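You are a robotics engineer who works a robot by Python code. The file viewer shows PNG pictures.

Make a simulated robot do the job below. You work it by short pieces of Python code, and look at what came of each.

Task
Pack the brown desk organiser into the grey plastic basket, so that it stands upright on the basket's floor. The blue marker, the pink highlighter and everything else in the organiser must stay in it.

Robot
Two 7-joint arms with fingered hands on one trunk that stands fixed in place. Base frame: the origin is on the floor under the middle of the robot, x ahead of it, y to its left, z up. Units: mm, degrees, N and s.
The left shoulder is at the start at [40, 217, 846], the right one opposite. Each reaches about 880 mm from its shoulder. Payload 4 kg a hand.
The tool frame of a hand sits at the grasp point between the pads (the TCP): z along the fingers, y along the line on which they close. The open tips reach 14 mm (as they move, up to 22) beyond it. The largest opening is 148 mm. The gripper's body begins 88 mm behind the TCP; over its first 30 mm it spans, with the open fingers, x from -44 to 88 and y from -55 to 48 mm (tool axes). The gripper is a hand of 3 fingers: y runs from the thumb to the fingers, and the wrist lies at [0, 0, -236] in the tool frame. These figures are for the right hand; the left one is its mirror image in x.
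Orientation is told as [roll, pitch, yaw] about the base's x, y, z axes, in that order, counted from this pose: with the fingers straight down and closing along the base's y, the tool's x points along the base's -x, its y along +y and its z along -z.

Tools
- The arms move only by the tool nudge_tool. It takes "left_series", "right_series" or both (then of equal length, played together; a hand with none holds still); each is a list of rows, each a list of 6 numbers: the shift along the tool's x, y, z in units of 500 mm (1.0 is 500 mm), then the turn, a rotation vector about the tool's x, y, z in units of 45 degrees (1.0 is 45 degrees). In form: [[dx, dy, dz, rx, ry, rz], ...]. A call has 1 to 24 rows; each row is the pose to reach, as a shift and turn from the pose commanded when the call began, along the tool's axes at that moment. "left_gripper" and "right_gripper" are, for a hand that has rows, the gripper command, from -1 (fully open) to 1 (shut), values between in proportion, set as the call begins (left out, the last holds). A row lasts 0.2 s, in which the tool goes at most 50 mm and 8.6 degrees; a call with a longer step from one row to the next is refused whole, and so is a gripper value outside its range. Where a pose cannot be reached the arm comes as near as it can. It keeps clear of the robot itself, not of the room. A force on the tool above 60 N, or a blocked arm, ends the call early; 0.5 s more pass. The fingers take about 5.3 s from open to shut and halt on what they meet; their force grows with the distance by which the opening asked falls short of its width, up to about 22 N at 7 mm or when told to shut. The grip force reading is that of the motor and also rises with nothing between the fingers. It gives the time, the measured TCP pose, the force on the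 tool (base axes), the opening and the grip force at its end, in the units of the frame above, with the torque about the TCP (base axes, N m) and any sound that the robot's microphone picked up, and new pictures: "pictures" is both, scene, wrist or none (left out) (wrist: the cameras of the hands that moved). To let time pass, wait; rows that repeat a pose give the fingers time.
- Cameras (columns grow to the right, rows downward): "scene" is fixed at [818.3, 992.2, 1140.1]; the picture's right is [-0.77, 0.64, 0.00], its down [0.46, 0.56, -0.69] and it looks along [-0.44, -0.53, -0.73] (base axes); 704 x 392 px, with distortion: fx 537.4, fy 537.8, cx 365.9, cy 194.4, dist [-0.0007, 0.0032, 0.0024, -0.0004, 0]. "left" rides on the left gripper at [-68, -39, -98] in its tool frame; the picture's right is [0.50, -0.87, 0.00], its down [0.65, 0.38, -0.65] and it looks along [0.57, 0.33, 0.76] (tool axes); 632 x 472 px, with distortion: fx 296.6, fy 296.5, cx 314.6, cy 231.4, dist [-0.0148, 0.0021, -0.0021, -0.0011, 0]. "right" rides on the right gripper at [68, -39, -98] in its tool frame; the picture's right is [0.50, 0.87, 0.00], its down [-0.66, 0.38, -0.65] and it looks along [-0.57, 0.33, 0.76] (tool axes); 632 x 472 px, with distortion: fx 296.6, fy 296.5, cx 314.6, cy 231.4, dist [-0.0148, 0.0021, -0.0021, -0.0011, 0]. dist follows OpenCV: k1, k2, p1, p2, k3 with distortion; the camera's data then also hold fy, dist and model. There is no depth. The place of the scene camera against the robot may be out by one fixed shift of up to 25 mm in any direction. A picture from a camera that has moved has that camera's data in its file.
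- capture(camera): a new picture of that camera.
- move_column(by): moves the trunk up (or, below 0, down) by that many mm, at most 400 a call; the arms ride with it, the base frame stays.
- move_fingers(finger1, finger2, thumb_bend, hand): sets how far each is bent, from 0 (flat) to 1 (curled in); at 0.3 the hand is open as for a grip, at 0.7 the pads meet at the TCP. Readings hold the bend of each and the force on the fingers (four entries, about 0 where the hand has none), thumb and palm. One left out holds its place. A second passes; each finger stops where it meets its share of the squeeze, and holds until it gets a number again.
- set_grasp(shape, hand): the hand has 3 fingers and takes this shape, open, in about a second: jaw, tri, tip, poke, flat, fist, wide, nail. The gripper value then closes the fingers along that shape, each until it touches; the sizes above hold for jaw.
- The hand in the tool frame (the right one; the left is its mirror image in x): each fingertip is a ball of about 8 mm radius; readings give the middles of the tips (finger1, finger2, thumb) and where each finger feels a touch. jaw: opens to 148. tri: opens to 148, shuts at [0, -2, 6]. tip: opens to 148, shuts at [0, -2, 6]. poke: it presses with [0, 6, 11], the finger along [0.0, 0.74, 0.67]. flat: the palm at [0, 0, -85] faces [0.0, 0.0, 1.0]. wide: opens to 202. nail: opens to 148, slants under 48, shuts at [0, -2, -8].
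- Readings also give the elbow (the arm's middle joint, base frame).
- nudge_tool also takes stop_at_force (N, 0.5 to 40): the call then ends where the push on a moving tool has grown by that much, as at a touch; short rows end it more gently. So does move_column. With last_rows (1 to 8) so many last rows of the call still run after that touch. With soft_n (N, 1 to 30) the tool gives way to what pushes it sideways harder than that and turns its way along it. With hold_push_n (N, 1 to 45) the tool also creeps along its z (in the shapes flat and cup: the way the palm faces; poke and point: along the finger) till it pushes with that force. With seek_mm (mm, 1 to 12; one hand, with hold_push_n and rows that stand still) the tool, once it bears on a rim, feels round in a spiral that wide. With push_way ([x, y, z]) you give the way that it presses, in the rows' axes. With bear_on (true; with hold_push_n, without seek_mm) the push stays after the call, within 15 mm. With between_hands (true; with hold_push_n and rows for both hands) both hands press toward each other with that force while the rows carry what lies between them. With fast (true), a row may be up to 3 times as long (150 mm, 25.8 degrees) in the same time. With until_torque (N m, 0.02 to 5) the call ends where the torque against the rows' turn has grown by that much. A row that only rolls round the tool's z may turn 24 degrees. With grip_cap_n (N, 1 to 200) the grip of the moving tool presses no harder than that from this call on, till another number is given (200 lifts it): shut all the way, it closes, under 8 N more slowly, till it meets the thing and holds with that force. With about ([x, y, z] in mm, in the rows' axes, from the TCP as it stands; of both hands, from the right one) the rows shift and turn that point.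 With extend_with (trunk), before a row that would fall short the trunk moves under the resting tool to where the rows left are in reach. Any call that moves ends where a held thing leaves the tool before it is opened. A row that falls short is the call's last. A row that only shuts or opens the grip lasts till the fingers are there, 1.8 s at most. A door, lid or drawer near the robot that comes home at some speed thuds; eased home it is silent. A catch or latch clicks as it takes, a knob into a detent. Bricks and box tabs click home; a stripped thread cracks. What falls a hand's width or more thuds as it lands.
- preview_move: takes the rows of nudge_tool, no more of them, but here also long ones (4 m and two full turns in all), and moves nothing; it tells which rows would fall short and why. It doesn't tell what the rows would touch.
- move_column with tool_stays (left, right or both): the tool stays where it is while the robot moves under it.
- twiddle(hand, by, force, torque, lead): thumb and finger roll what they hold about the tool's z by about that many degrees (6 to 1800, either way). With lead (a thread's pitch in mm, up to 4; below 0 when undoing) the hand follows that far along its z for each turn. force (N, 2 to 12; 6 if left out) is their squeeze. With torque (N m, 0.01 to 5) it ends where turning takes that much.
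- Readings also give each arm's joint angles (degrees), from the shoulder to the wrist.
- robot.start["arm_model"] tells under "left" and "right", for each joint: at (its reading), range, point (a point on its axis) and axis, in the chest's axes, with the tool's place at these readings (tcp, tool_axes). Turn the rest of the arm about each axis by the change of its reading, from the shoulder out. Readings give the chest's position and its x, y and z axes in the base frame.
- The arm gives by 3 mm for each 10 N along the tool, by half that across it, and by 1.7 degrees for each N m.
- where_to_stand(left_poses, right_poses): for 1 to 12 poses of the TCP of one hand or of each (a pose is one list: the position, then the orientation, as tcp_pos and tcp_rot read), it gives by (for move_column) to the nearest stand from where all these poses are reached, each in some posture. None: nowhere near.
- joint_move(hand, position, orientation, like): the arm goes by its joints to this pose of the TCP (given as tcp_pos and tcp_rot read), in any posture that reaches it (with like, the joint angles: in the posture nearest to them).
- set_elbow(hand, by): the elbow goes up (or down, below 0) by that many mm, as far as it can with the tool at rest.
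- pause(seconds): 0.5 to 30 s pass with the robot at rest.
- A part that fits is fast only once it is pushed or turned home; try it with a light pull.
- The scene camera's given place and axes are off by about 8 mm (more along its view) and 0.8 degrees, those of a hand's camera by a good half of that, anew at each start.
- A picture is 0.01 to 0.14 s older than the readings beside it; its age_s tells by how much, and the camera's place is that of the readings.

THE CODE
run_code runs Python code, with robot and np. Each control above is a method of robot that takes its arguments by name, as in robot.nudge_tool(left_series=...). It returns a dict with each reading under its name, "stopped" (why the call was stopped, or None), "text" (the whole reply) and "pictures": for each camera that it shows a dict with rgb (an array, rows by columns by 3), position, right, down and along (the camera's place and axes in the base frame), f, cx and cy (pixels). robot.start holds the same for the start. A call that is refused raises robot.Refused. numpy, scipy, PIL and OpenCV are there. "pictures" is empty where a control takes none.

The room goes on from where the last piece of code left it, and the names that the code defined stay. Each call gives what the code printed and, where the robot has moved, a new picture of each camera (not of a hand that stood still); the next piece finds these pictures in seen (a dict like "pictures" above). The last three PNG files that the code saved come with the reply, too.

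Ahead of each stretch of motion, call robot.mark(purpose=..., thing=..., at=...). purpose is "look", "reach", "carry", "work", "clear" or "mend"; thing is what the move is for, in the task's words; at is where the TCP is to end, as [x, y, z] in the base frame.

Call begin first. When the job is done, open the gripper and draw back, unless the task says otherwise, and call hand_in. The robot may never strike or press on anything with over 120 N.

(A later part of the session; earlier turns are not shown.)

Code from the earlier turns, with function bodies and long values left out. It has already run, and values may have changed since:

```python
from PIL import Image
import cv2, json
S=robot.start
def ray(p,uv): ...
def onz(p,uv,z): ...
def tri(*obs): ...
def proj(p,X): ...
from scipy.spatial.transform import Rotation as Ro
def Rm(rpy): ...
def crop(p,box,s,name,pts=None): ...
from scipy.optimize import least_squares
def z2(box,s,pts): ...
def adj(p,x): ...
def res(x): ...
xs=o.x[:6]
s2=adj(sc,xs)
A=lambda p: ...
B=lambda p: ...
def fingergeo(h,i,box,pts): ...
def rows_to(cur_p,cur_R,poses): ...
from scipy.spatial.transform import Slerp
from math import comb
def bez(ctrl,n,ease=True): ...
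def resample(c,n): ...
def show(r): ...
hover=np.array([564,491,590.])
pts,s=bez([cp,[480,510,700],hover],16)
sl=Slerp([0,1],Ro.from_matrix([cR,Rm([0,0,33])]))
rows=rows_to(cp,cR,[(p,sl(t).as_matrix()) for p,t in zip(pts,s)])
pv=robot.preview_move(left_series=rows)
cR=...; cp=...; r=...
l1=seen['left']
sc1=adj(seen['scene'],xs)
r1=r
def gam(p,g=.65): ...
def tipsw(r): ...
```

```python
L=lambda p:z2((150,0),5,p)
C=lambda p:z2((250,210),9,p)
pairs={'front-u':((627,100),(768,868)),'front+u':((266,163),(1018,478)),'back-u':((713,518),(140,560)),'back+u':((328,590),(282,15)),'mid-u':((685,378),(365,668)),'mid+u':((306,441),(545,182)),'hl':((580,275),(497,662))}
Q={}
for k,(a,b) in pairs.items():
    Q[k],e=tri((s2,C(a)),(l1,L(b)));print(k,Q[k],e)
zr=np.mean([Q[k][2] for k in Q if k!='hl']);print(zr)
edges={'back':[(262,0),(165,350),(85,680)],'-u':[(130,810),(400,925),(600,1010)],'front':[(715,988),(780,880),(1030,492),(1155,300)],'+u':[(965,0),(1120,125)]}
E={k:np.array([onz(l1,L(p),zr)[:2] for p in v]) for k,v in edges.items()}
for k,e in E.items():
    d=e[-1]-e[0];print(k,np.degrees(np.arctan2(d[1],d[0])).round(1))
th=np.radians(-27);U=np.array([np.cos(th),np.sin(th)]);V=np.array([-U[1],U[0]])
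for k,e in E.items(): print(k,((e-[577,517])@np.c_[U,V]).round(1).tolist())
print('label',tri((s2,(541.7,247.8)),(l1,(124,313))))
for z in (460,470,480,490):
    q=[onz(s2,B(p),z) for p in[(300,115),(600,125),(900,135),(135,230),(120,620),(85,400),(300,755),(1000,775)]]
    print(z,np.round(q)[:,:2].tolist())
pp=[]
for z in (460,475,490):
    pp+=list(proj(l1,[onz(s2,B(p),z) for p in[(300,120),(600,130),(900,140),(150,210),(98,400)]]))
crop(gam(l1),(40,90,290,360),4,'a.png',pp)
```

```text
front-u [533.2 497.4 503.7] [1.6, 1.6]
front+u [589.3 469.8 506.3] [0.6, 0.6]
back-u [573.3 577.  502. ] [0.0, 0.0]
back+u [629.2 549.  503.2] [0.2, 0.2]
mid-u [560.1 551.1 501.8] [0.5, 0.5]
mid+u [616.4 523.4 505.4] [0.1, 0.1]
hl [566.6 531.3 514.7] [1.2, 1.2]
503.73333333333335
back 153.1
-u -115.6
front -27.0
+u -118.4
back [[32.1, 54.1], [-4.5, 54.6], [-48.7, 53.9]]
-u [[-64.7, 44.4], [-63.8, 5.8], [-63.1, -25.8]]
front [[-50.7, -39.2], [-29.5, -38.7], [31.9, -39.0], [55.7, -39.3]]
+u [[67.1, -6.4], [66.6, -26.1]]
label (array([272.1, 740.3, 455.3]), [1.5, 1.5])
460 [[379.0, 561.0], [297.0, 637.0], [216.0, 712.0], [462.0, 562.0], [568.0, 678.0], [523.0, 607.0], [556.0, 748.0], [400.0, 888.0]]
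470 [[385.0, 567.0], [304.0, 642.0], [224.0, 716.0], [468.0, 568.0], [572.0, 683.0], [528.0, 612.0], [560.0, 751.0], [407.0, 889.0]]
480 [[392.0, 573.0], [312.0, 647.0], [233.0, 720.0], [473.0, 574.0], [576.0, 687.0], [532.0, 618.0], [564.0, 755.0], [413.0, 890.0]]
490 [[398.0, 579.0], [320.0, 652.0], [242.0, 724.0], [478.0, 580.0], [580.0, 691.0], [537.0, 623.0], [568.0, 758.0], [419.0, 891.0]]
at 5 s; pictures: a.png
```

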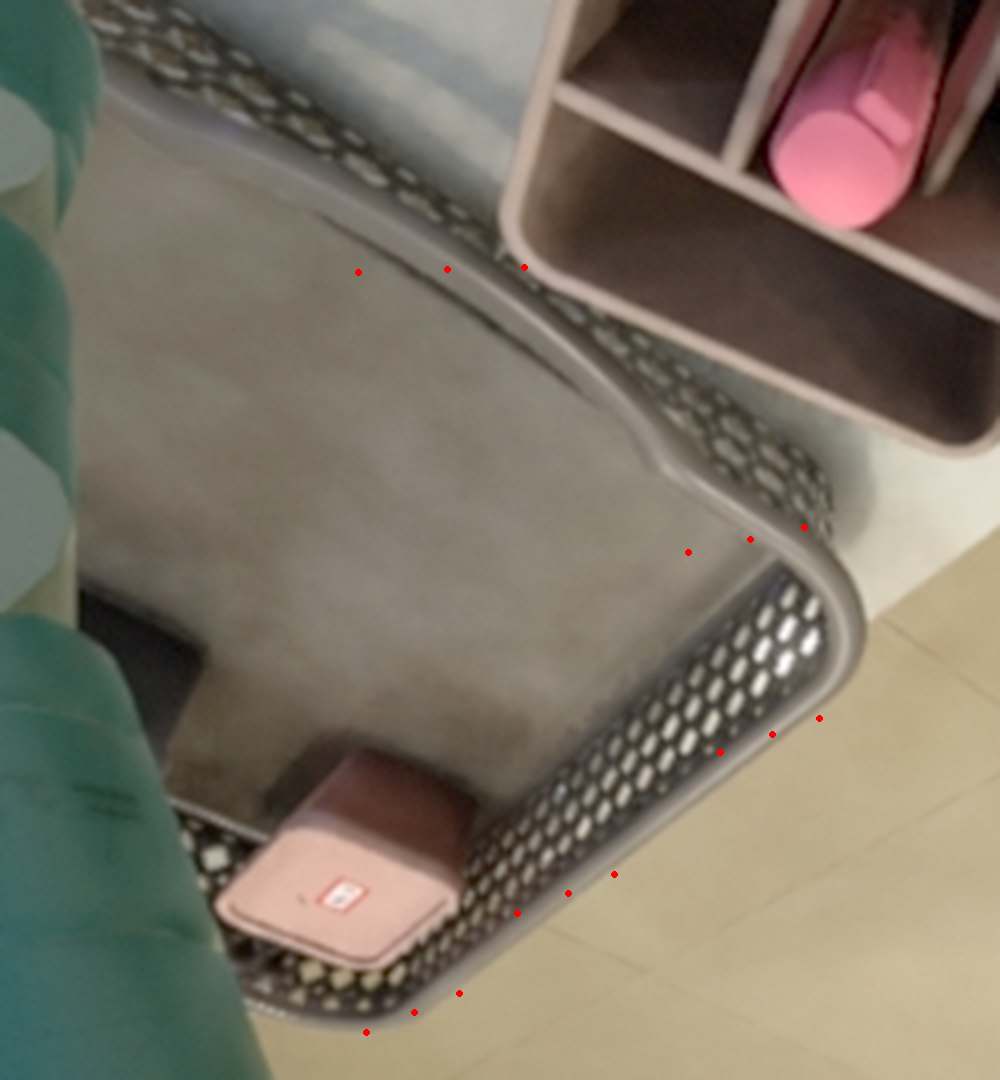

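```python
oc=np.array([577,517])+1.5*U+7.4*V
grasp=np.r_[oc-25*V,491]
cp=np.array(r['left_tcp_pos']);cR=Rm(r['left_tcp_rot'])
pts,s=bez([cp,grasp+[0,0,60],grasp],8)
rows=rows_to(cp,cR,[(p,Rm([0,0,33])) for p in pts])
pv=robot.preview_move(left_series=rows);print(grasp,pv['text'])
if pv['text'].startswith('every'):
    robot.mark(purpose='reach',thing='brown desk organiser',at=grasp.tolist())
    r=robot.nudge_tool(left_series=rows);show(r)
```

```text
[570.34627699 500.63729942 491.        ] every row is in reach
left fingertips at the last pose, as now bent (base frame): [[613.0, 586.0, 491.0], [495.0, 498.0, 484.0], [610.0, 439.0, 484.0]]
time_s: 7.5
left_tcp_pos: [569.0, 500.2, 489.8]
left_tcp_rot: [0.1, -0.1, 32.7]
left_wrist_force: [0.2, -0.7, 0.1]
left_torque: [0.0, 0.0, 0.03]
left_gripper_width: 132.8
left_gripper_force: 0.1
left_shape: fingers
left_bend: [0.18, 0.34, 0.32]
left_finger forces: [0.1, 0.1, 0.1, 0.0, 0.0, 0.0]
left_fingertips: [[-83.2, 47.9, -1.1], [65.1, 37.8, 6.1], [-0.2, -73.6, 5.9]]
left_joint angles: [80.9, 6.3, 98.0, 50.2, -59.2, -93.9, 93.4]
left_elbow: [393.7, 287.6, 783.9]
left joints allow a turn about the tool's z of: [320.0, -80.0]
trunk travel left (down, up): [-16.0, 489.0]
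chest position: [5.0, 2.0, 845.7]
chest axes: [[1.0, 0.0, -0.0053], [0.0, 1.0, -0.0016], [0.0053, 0.0016, 1.0]]
at 7 s; pictures: scene, left
```

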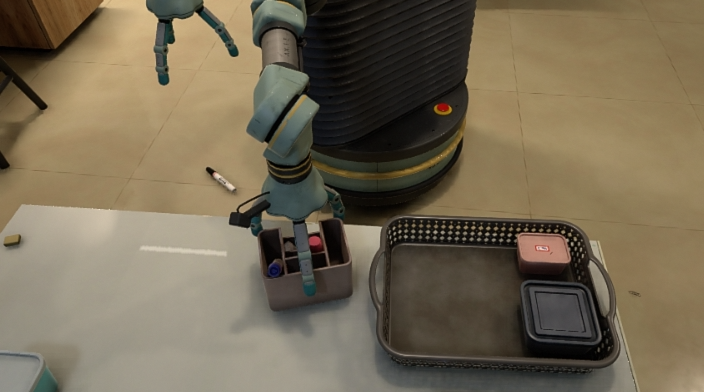

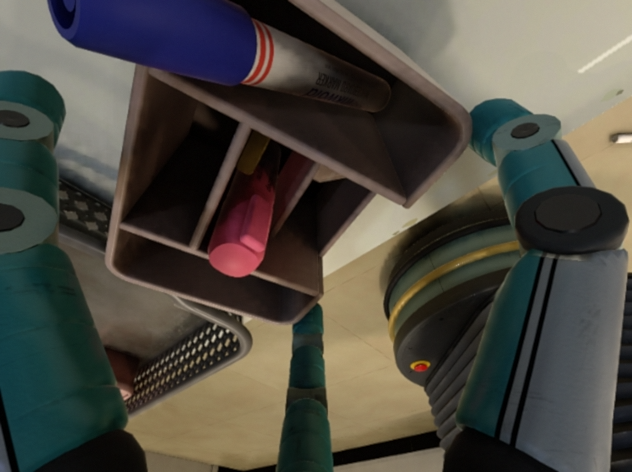

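```python
l2=seen['left'];r2=r
p2={'front-u':(321,294),'front+u':(406,202),'back-u':(118,225),'mid-u':(193,251),'mid+u':(247,121)}
zz=[]
for k,b in p2.items():
    q,e=tri((l1,L(pairs[k][1])),(l2,b));q2,e2=tri((s2,C(pairs[k][0])),(l2,b));print(k,q,e,q2,e2);zz.append(q2[2])
T=np.array(r['left_tcp_pos'])
for p in [(133,80),(120,165),(110,235),(150,291),(260,320),(308,311),(410,207),(450,168),(420,73),(350,15)]:
    print(p,((onz(l2,p,np.mean(zz))-T)[:2]@np.c_[U,V]).round(1))
print(((tipsw(r)-T)[:,:2]@np.c_[U,V]).round(1))
```

```text
front-u [532.3 496.7 498.7] [1.0, 1.0] [530.5 494.7 498.8] [1.6, 1.6]
front+u [587.9 468.4 498.6] [0.3, 0.3] [588.6 468.1 502. ] [1.8, 1.8]
back-u [571.7 578.3 498.2] [0.4, 0.4] [573.  576.2 500.4] [0.4, 0.4]
mid-u [559.3 551.6 498.8] [0.4, 0.4] [559.6 550.5 500.2] [0.8, 0.8]
mid+u [615.3 523.7 498.7] [0.7, 0.7] [616.2 522.  503.2] [0.6, 0.6]
(133, 80) [27.  71.9]
(120, 165) [-2.1 71.9]
(110, 235) [-37.   71.7]
(150, 291) [-66.1  51.8]
(260, 320) [-62.8  -2.5]
(308, 311) [-43.2 -20.3]
(410, 207) [ 31.7 -21.1]
(450, 168) [ 50.2 -21.8]
(420, 73) [66.4  6.2]
(350, 15) [67.6 29.2]
[[  0.6  96. ]
 [-65.5 -37.1]
 [ 63.6 -36.9]]
at 7 s; pictures: none, as the robot has not moved
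```

```python
r=robot.move_fingers(finger1=0.30,finger2=0.43,thumb_bend=0.422,hand='left');show(r)
```

```text
time_s: 9.3
left_tcp_pos: [569.2, 500.2, 490.0]
left_tcp_rot: [0.1, -0.1, 32.7]
left_wrist_force: [-0.6, -0.3, 0.2]
left_mean force: [-0.08, -0.2, 0.09]
left_torque: [-0.04, 0.04, 0.03]
left_gripper_width: 107.8
left_gripper_force: 4.1
left_shape: fingers
left_bend: [0.3, 0.43, 0.41]
left_finger forces: [4.0, 3.8, 0.0, 0.1, 0.4, 0.0]
left_fingertips: [[-69.7, 41.9, 5.5], [51.0, 28.6, 5.3], [0.2, -58.1, 6.2]]
left_touch: [[-63.8, 38.4, -7.1], [45.7, 30.9, 4.9], [-6.3, -56.0, 5.2]]
left_joint angles: [80.9, 6.3, 98.0, 50.2, -59.1, -93.9, 93.4]
left_elbow: [393.7, 287.6, 783.9]
trunk travel left (down, up): [-16.0, 489.0]
chest position: [5.0, 2.0, 845.7]
chest axes: [[1.0, 0.0, -0.0054], [0.0, 1.0, -0.0016], [0.0054, 0.0016, 1.0]]
at 9 s; pictures: scene, left
```

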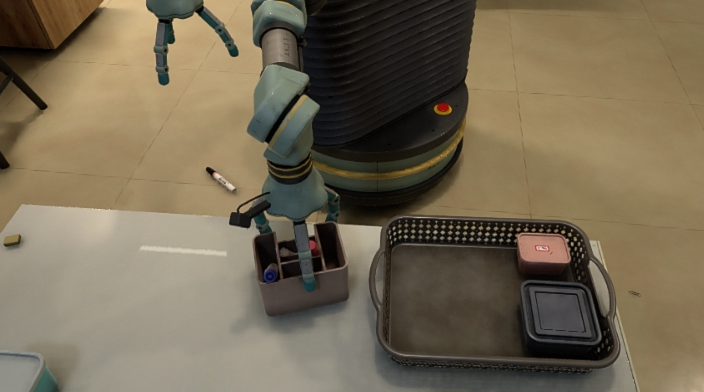

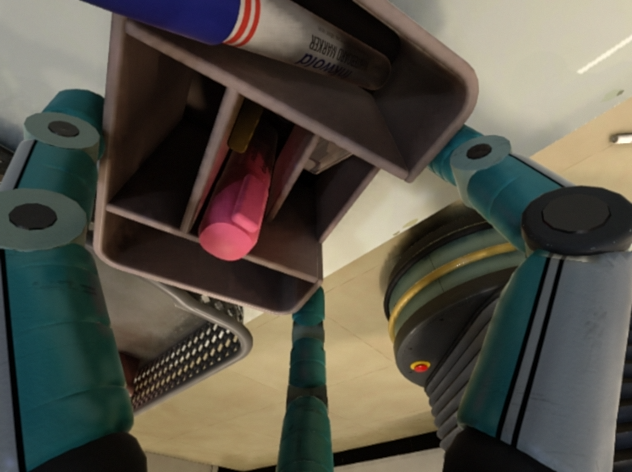

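```python
l3=seen['left'];r3=r
crop(gam(l3),(0,0,632,400),2,'a.png')
crop(gam(adj(seen['scene'],xs)),(230,190,370,325),8,'b.png')
T=np.array(r['left_tcp_pos'])
for p in [(110,30),(103,150),(95,235),(130,275),(250,305),(308,299),(322,283),(411,181),(455,130),(420,25),(440,42)]:
    print(p,((onz(l3,p,500.5)-T)[:2]@np.c_[U,V]).round(1))
print(((tipsw(r)-T)[:,:2]@np.c_[U,V]).round(1))
print((np.array(r['left_touch'])@Rm(r['left_tcp_rot']).T)[:,:2]@np.c_[U,V])
```

```text
(110, 30) [35.9 78.9]
(103, 150) [ 0.3 77.6]
(95, 235) [-40.9  77.3]
(130, 275) [-59.6  61.8]
(250, 305) [-53.9   6.7]
(308, 299) [-35.3 -15.8]
(322, 283) [-21.5 -15.6]
(411, 181) [ 39.8 -14.4]
(455, 130) [ 59.9 -14. ]
(420, 25) [74.4 13.3]
(440, 42) [74.3  6.5]
[[ -1.   81.3]
 [-50.4 -29.6]
 [ 50.1 -29.5]]
[[ -0.96113725  74.44133143]
 [-49.73887574 -23.85561939]
 [ 51.52542546 -22.80155808]]
at 9 s; pictures: a.png, b.png
```

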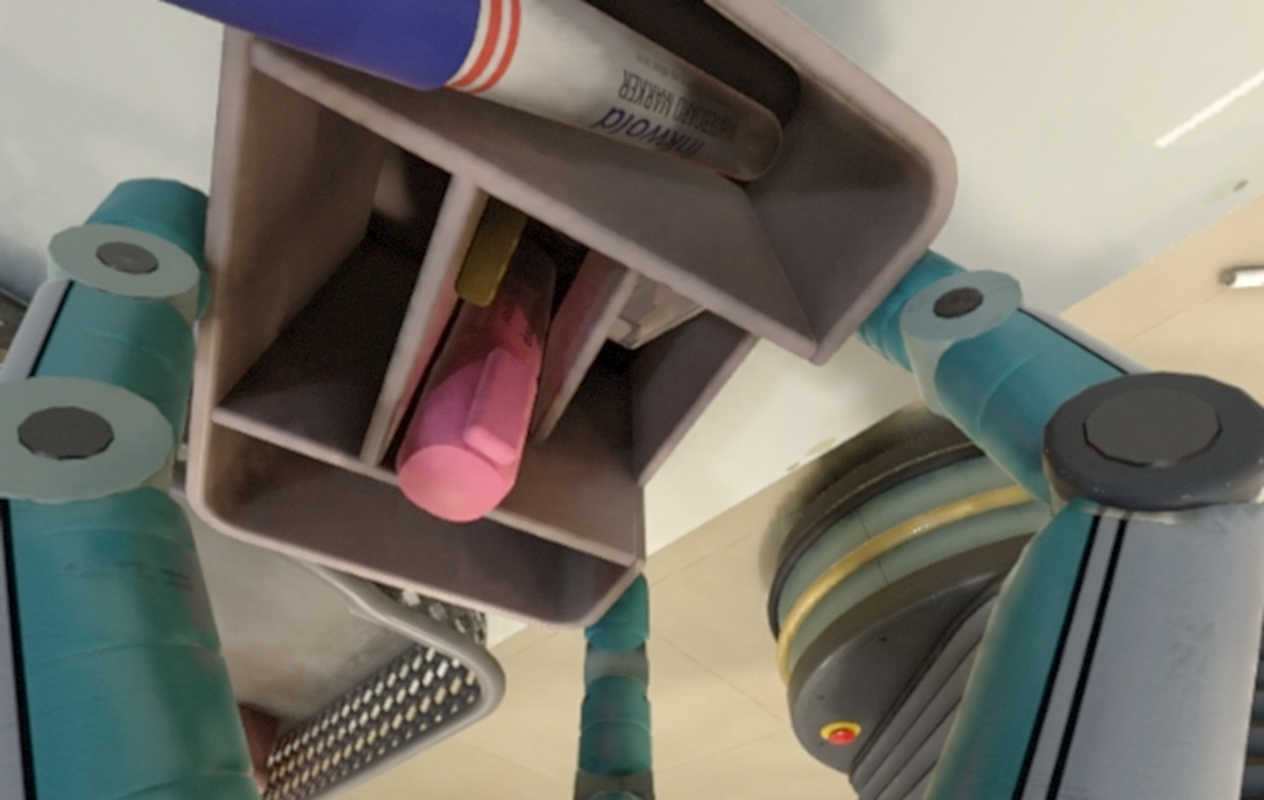

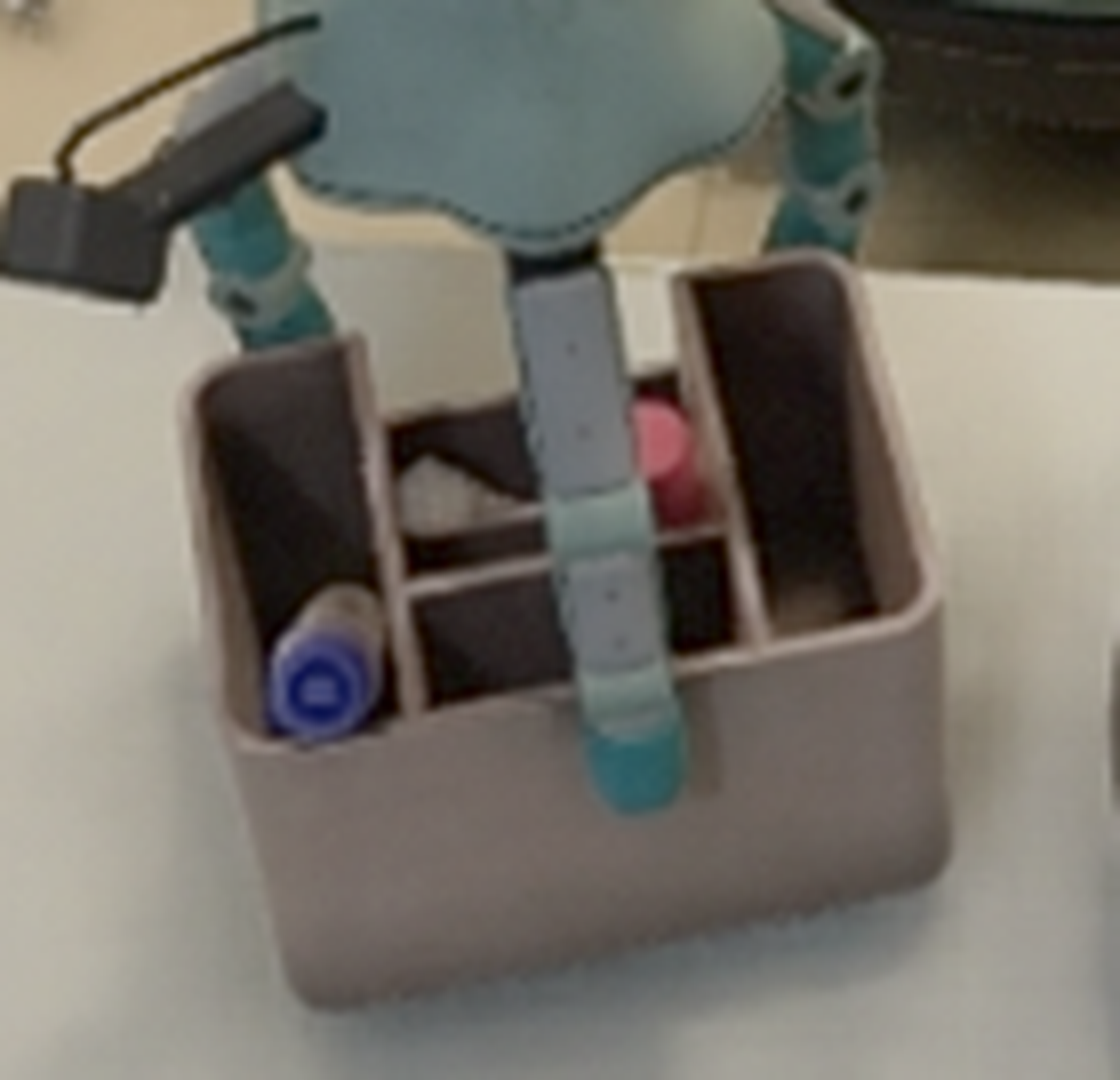

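```python
r=robot.move_fingers(finger1=0.37,hand='left');show(r)
```

```text
time_s: 10.1
left_tcp_pos: [569.4, 500.3, 490.2]
left_tcp_rot: [0.1, 0.0, 32.7]
left_wrist_force: [-0.1, 0.6, 1.1]
left_mean force: [0.49, -0.22, 0.17]
left_torque: [-0.05, 0.05, 0.04]
left_gripper_width: 104.1
left_gripper_force: 2.1
left_shape: fingers
left_bend: [0.29, 0.43, 0.43]
left_finger forces: [2.3, 0.8, 0.0, 0.0, 1.7, 0.0]
left_fingertips: [[-74.0, 41.3, 3.0], [49.3, 29.8, 4.8], [-0.3, -51.6, 5.1]]
left_touch: [[-66.5, 38.4, -7.2], [42.3, 31.1, 4.6], [-5.8, -48.7, 4.1]]
left_joint angles: [81.0, 6.4, 98.1, 50.0, -59.2, -94.0, 93.6]
left_elbow: [393.6, 286.3, 786.8]
trunk travel left (down, up): [-16.0, 489.0]
chest position: [5.1, 2.2, 845.6]
chest axes: [[1.0, 0.0, -0.0055], [0.0, 1.0, -0.0017], [0.0055, 0.0017, 1.0]]
at 10 s; pictures: scene, left
```

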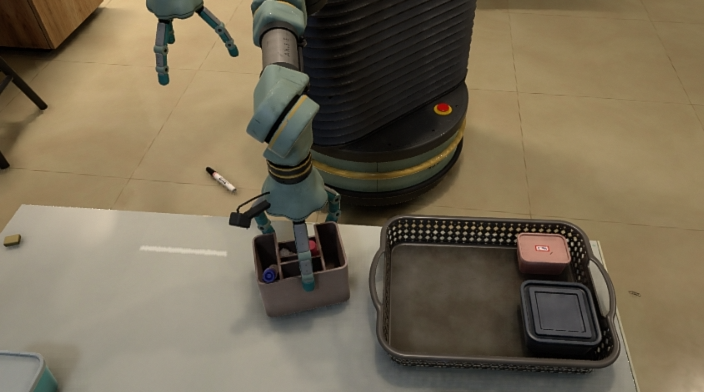

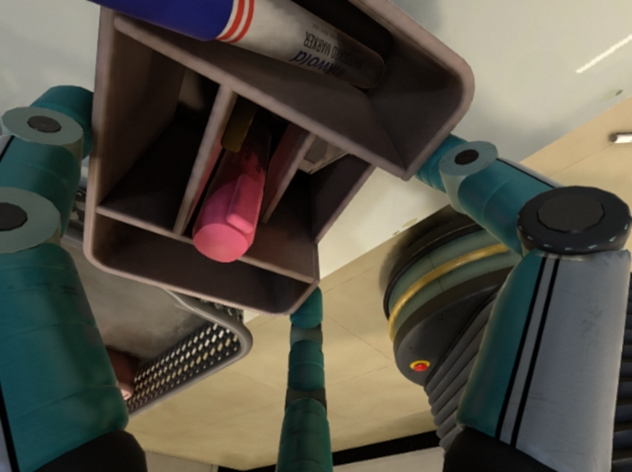

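```python
r=robot.pause(seconds=0.5);show(r)
l4=robot.capture(camera='left')['pictures']['left']
crop(gam(l4),(0,0,632,400),2,'a.png')
```

```text
time_s: 10.6
left_tcp_pos: [569.4, 500.4, 490.3]
left_tcp_rot: [0.1, 0.0, 32.7]
left_wrist_force: [-0.2, 0.8, -1.1]
left_mean force: [-0.16, 0.2, 0.06]
left_torque: [-0.03, 0.03, -0.01]
left_gripper_width: 103.8
left_gripper_force: 2.5
left_shape: fingers
left_bend: [0.29, 0.44, 0.43]
left_finger forces: [2.0, 0.6, 0.0, 0.0, 1.4, 0.1]
left_fingertips: [[-74.1, 40.9, 2.8], [49.6, 29.4, 6.7], [-0.3, -51.6, 5.1]]
left_touch: [[-66.6, 36.9, -5.8], [41.8, 30.8, 5.5], [-5.5, -49.0, 4.5]]
left_joint angles: [81.0, 6.4, 98.0, 50.0, -59.2, -94.0, 93.6]
left_elbow: [393.6, 286.3, 786.8]
trunk travel left (down, up): [-16.0, 489.0]
chest position: [5.1, 2.2, 845.7]
chest axes: [[1.0, 0.0, -0.0055], [0.0, 1.0, -0.0017], [0.0055, 0.0017, 1.0]]
at 11 s; pictures: scene, a.png
```

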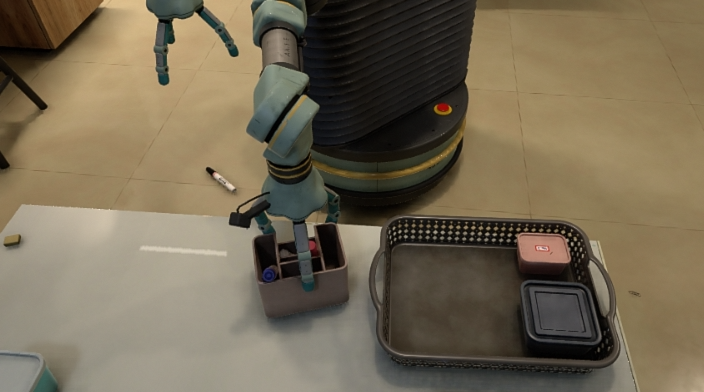

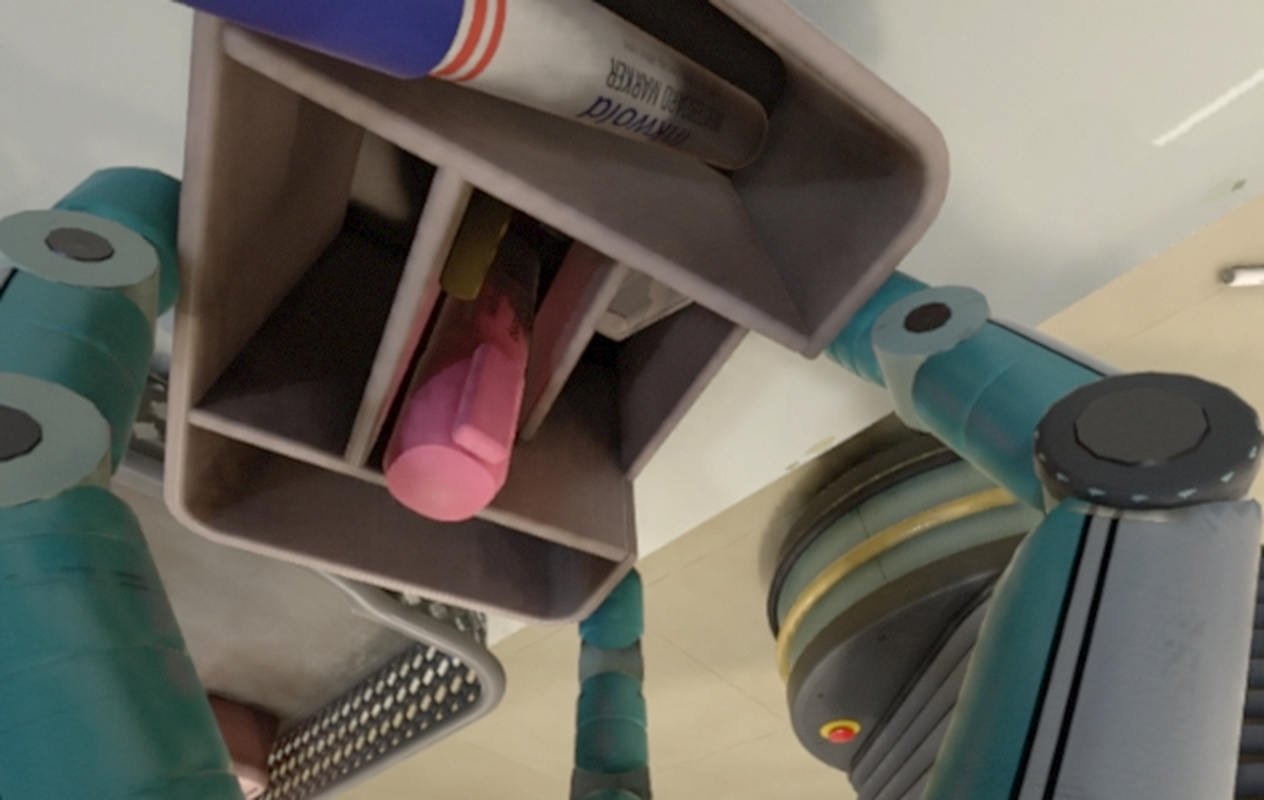

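```python
T=np.array(r['left_tcp_pos'])
D=lambda p:z2((0,0),2,p)
rim=[(192,50),(180,250),(167,480),(175,522),(205,545),(300,570),(450,602),(530,618),(565,620),(600,603),(630,570),(822,355),(880,285),(925,225),(944,190),(948,160),(938,125),(912,95),(850,45),(800,5)]
W=np.array([(onz(l4,D(p),499)-T)[:2]@np.c_[U,V] for p in rim])
def sdf(x,W):
    c,s_=np.cos(x[2]),np.sin(x[2]);q=np.abs((W-x[:2])@np.array([[c,-s_],[s_,c]]))-(x[3:5]-x[5])
    return np.linalg.norm(np.maximum(q,0),axis=1)+np.minimum(q.max(1),0)-x[5]
f=least_squares(sdf,[9,34,0,65.5,46.5,9],args=(W,));print(f.x.round(2),np.degrees(f.x[2]),f.fun.round(1))
fx=f.x
th2=th+fx[2];U2=np.array([np.cos(th2),np.sin(th2)]);V2=np.array([-U2[1],U2[0]])
oc=T[:2]+fx[0]*U+fx[1]*V
v0=-(fx[4]-fx[5])+(fx[3]-fx[5])*np.tan(np.radians(30));print(oc,v0,(fx[3]-fx[5])/.866+fx[5])
cp=T;cR=Rm(r['left_tcp_rot']);yaw2=60+np.degrees(th2)
g2=np.r_[oc+(v0-3)*V2,490]
print(g2,robot.preview_move(left_series=rows_to(cp,cR,[(g2,Rm([0,0,yaw2])),(g2+[0,0,110],Rm([0,0,yaw2])),(g2+[8,5,0],Rm([0,0,yaw2]))]))['text'])
```

```text
[6.540e+00 3.495e+01 2.000e-02 6.809e+01 4.795e+01 7.710e+00] 1.145822759448995 [-0.6 -0.4  0.2  1.2  3.9  2.8 -2.2 -5.4 -4.4  0.2  0.6  2.   1.7  0.9
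 -0.2 -1.  -0.6  0.3  0.5  0.6]
[591.09620176 528.56745363] -5.379753252913041 77.42734347183908
[587.44194036 521.02645647 490.        ] every row is in reach
left fingertips at the last pose, as now bent (base frame): [[634.0, 602.0, 487.0], [538.0, 524.0, 484.0], [625.0, 484.0, 485.0]]
at 11 s; pictures: scene
```

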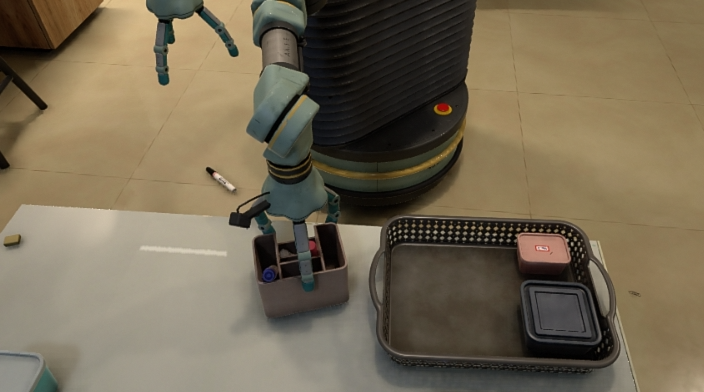

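```python
def topview(p,T,z,half=100,s=5,c=(0,25)):
    g=(np.arange(2*half*s)+.5)/s-half
    uu,vv=np.meshgrid(g+c[0],-g+c[1])
    Xw=np.c_[T[:2]+uu.reshape(-1,1)*U+vv.reshape(-1,1)*V,np.full(uu.size,z)]
    m=proj(p,Xw).reshape(uu.shape+(2,)).astype(np.float32)
    im=cv2.remap(gam(p)['rgb'],m[...,0],m[...,1],cv2.INTER_CUBIC)
    for a in range(-100,126,20):
        for b in range(-100,126,20):
            cv2.circle(im,(int((a-c[0]+half)*s),int((half-(b-c[1]))*s)),5 if a==b==0 else 2,(0,255,0),-1)
    return im
Image.fromarray(topview(l4,T,499)).save('a.png')
Image.fromarray(topview(l1,T,499)).save('b.png')
Image.fromarray(topview(adj(robot.capture(camera='scene')['pictures']['scene'],xs),T,501)).save('c.png')
```

```text
at 11 s; pictures: a.png, b.png, c.png
```

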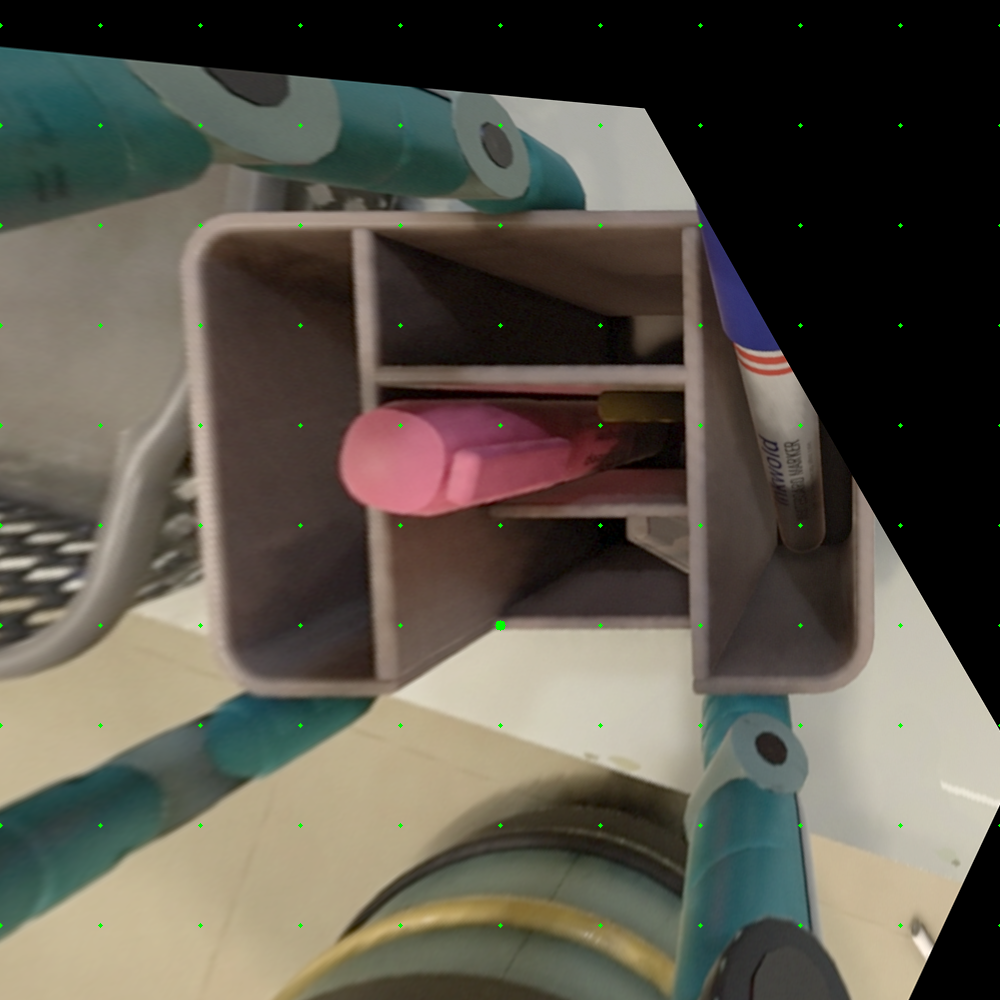

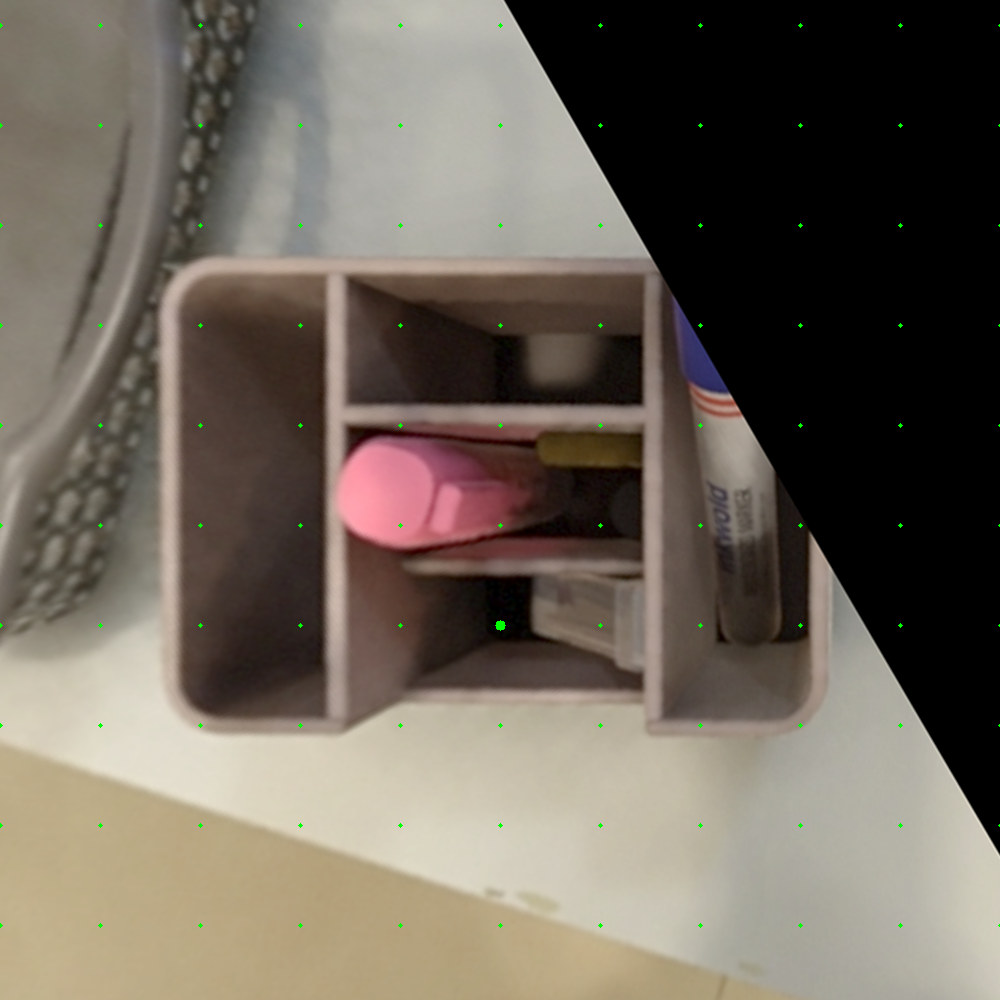

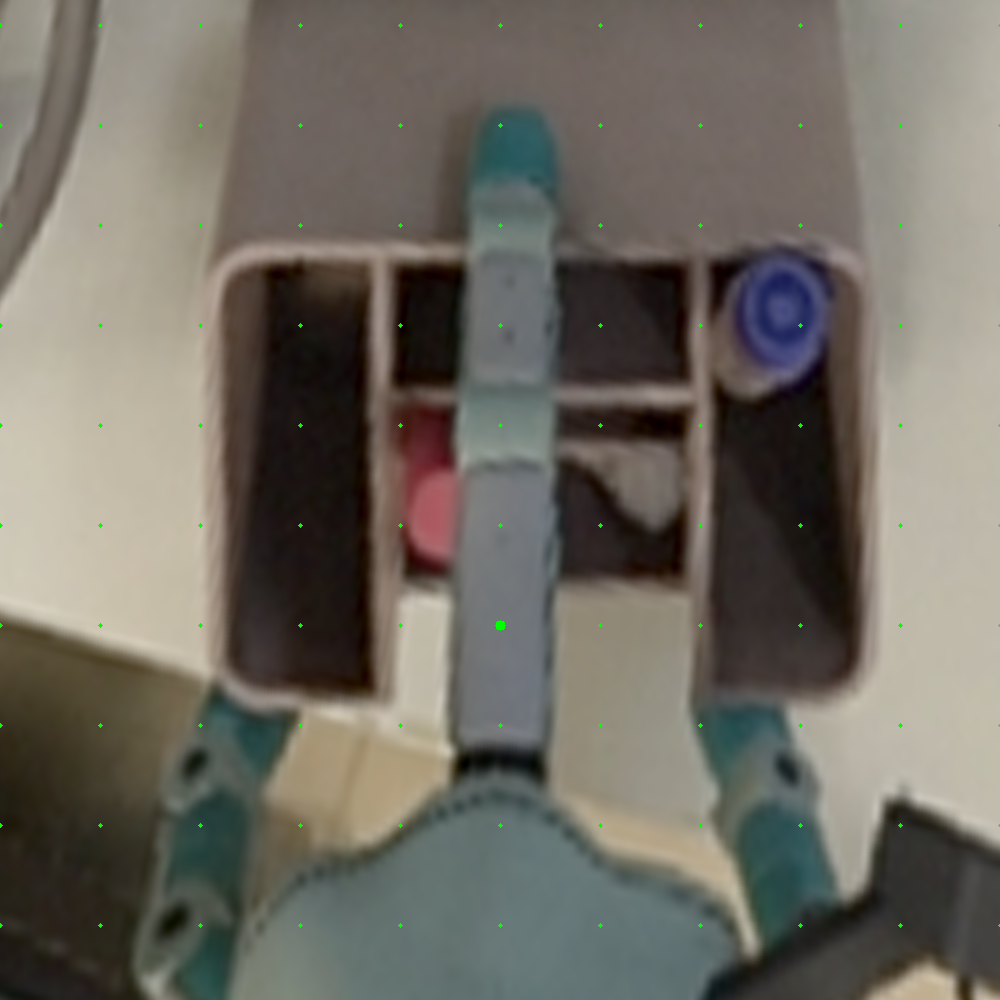

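```python
oc=T[:2]+8.5*U+33*V
g2=np.r_[oc-7*V,488]
robot.mark(purpose='mend',thing='brown desk organiser',at=g2.tolist())
r=robot.move_fingers(finger1=0.27,finger2=0.19,thumb_bend=0.19,hand='left');show(r)
if min(np.linalg.norm(np.array(r['left_fingertips'])[1:,:2],axis=1))>90:
    cp=np.array(r['left_tcp_pos']);cR=Rm(r['left_tcp_rot'])
    pts,s=bez([cp,g2],4)
    r=robot.nudge_tool(left_series=rows_to(cp,cR,[(p,Rm([0,0,33.3])) for p in pts]),pictures='both');show(r)
    T=np.array(r['left_tcp_pos'])
    Image.fromarray(topview(r['pictures']['left'],T,499,c=(0,0))).save('a.png')
    Image.fromarray(topview(adj(r['pictures']['scene'],xs),T,501,c=(0,0))).save('b.png')
    print(((tipsw(r)-T)[:,:2]@np.c_[U,V]).round(1))
```

```text
time_s: 12.0
left_tcp_pos: [570.7, 501.3, 491.0]
left_tcp_rot: [0.1, -0.1, 32.7]
left_wrist_force: [0.3, 0.0, 0.0]
left_mean force: [0.01, -0.16, 0.11]
left_torque: [0.0, 0.02, 0.01]
left_gripper_width: 129.4
left_gripper_force: 0.2
left_shape: fingers
left_bend: [0.27, 0.27, 0.33]
left_finger forces: [0.1, 0.0, 0.0, 0.0, 0.1, 0.0]
left_fingertips: [[-75.1, 43.6, 4.2], [73.9, 41.9, 2.8], [-0.2, -81.2, 3.5]]
left_joint angles: [81.0, 6.3, 98.0, 50.1, -59.2, -93.9, 93.5]
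left_elbow: [394.6, 288.5, 787.3]
trunk travel left (down, up): [-16.0, 489.0]
chest position: [5.0, 2.0, 845.7]
chest axes: [[1.0, 0.0, -0.0053], [0.0, 1.0, -0.0016], [0.0053, 0.0016, 1.0]]
at 12 s; pictures: scene, left
```

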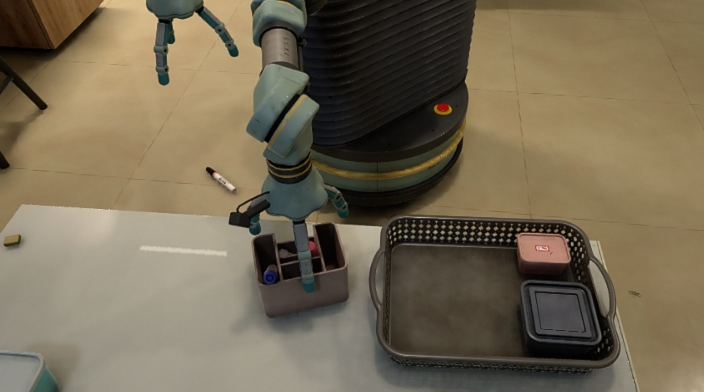

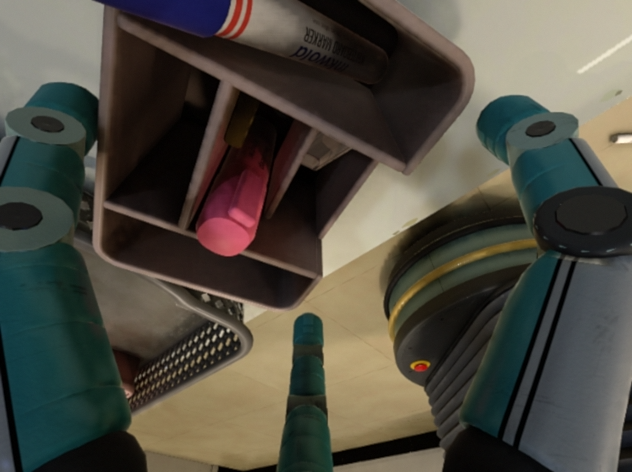

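```python
c=robot.capture(camera='left');print(c['text']);print(c.keys())
T=np.array(r['left_tcp_pos'])
Image.fromarray(topview(c['pictures']['left'],T,499)).save('a.png')
Image.fromarray(c['pictures']['left']['rgb']).save('b.png')
```

```text
taken
dict_keys(['stopped', 'text', 'taken', 'pictures'])
at 12 s; pictures: a.png, b.png
```

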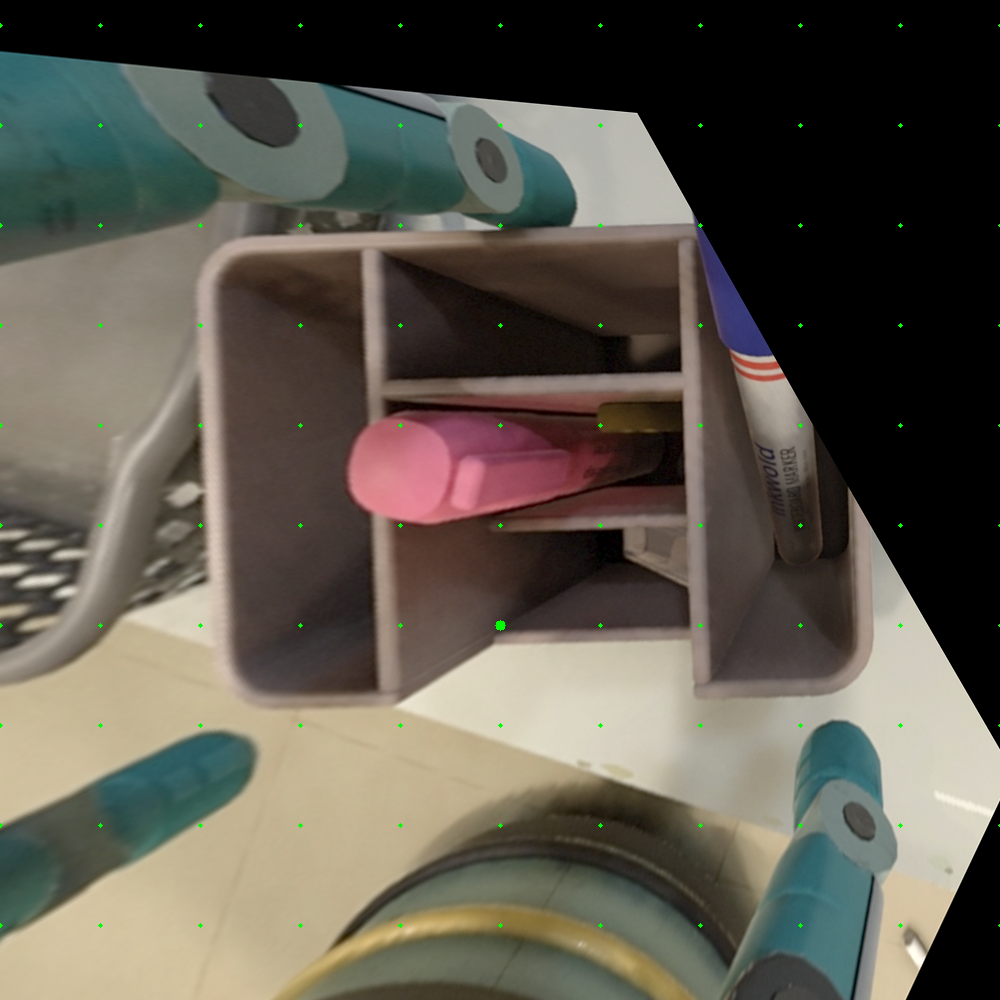

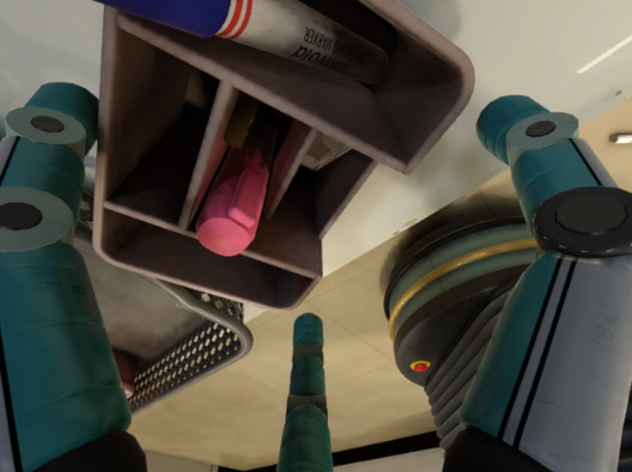

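```python
th2=th+np.radians(1.5);U2=np.array([np.cos(th2),np.sin(th2)]);V2=np.array([-U2[1],U2[0]])
oc=T[:2]+7.5*U+31.5*V
g2=np.r_[oc-7*V2,488]
robot.mark(purpose='mend',thing='brown desk organiser',at=g2.tolist())
r=robot.move_fingers(finger2=0.19,thumb_bend=0.19,hand='left');show(r)
if min(np.linalg.norm(np.array(r['left_fingertips'])[1:,:2],axis=1))>90:
    cp=np.array(r['left_tcp_pos']);cR=Rm(r['left_tcp_rot'])
    pts,s=bez([cp,g2],4)
    r=robot.nudge_tool(left_series=rows_to(cp,cR,[(p,Rm([0,0,32.7+1.8*t])) for p,t in zip(pts,s)]),pictures='both');show(r)
    T=np.array(r['left_tcp_pos'])
    Image.fromarray(topview(r['pictures']['left'],T,499,c=(0,0))).save('a.png')
    Image.fromarray(topview(adj(r['pictures']['scene'],xs),T,501,c=(0,0))).save('b.png')
    print(g2,((tipsw(r)-T)[:,:2]@np.c_[U,V]).round(1))
```

```text
time_s: 12.9
left_tcp_pos: [570.7, 501.3, 491.1]
left_tcp_rot: [0.1, -0.1, 32.7]
left_wrist_force: [-0.7, 0.8, 0.7]
left_mean force: [0.25, 0.34, -0.07]
left_torque: [-0.01, -0.02, -0.04]
left_gripper_width: 141.4
left_gripper_force: 0.1
left_shape: fingers
left_bend: [0.27, 0.19, 0.14]
left_finger forces: [0.1, 0.0, 0.0, 0.1, 0.0, 0.1]
left_fingertips: [[-73.9, 43.4, 4.2], [82.5, 48.2, -1.7], [0.3, -95.2, -2.1]]
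left_joint angles: [81.0, 6.3, 98.0, 50.2, -59.2, -93.9, 93.5]
left_elbow: [394.6, 288.5, 787.3]
trunk travel left (down, up): [-16.0, 489.0]
chest position: [5.0, 2.0, 845.7]
chest axes: [[1.0, 0.0, -0.0053], [0.0, 1.0, -0.0016], [0.0053, 0.0016, 1.0]]
time_s: 14.2
left_tcp_pos: [587.8, 519.0, 487.8]
left_tcp_rot: [-0.2, 0.1, 34.3]
left_wrist_force: [-0.2, -0.4, 0.5]
left_torque: [0.02, 0.02, 0.0]
left_gripper_width: 141.1
left_gripper_force: 0.0
left_shape: fingers
left_bend: [0.27, 0.19, 0.14]
left_finger forces: [0.0, 0.1, 0.0, 0.0, 0.0, 0.0]
left_fingertips: [[-74.3, 43.2, 4.8], [82.5, 48.2, -1.7], [0.3, -95.2, -2.1]]
left_joint angles: [80.2, 14.2, 98.3, 33.6, -60.9, -94.1, 104.0]
left_elbow: [379.7, 338.1, 782.4]
left joints allow a turn about the tool's z of: [290.0, -60.0]
trunk travel left (down, up): [-16.0, 489.0]
chest position: [5.0, 2.2, 845.7]
chest axes: [[1.0, 0.0, -0.0053], [0.0, 1.0, -0.0017], [0.0053, 0.0017, 1.0]]
[588.669672   519.64367977 488.        ] [[ -2.2  85.9]
 [-81.9 -49.2]
 [ 83.4 -46. ]]
at 14 s; pictures: scene, left, a.png, b.png
```

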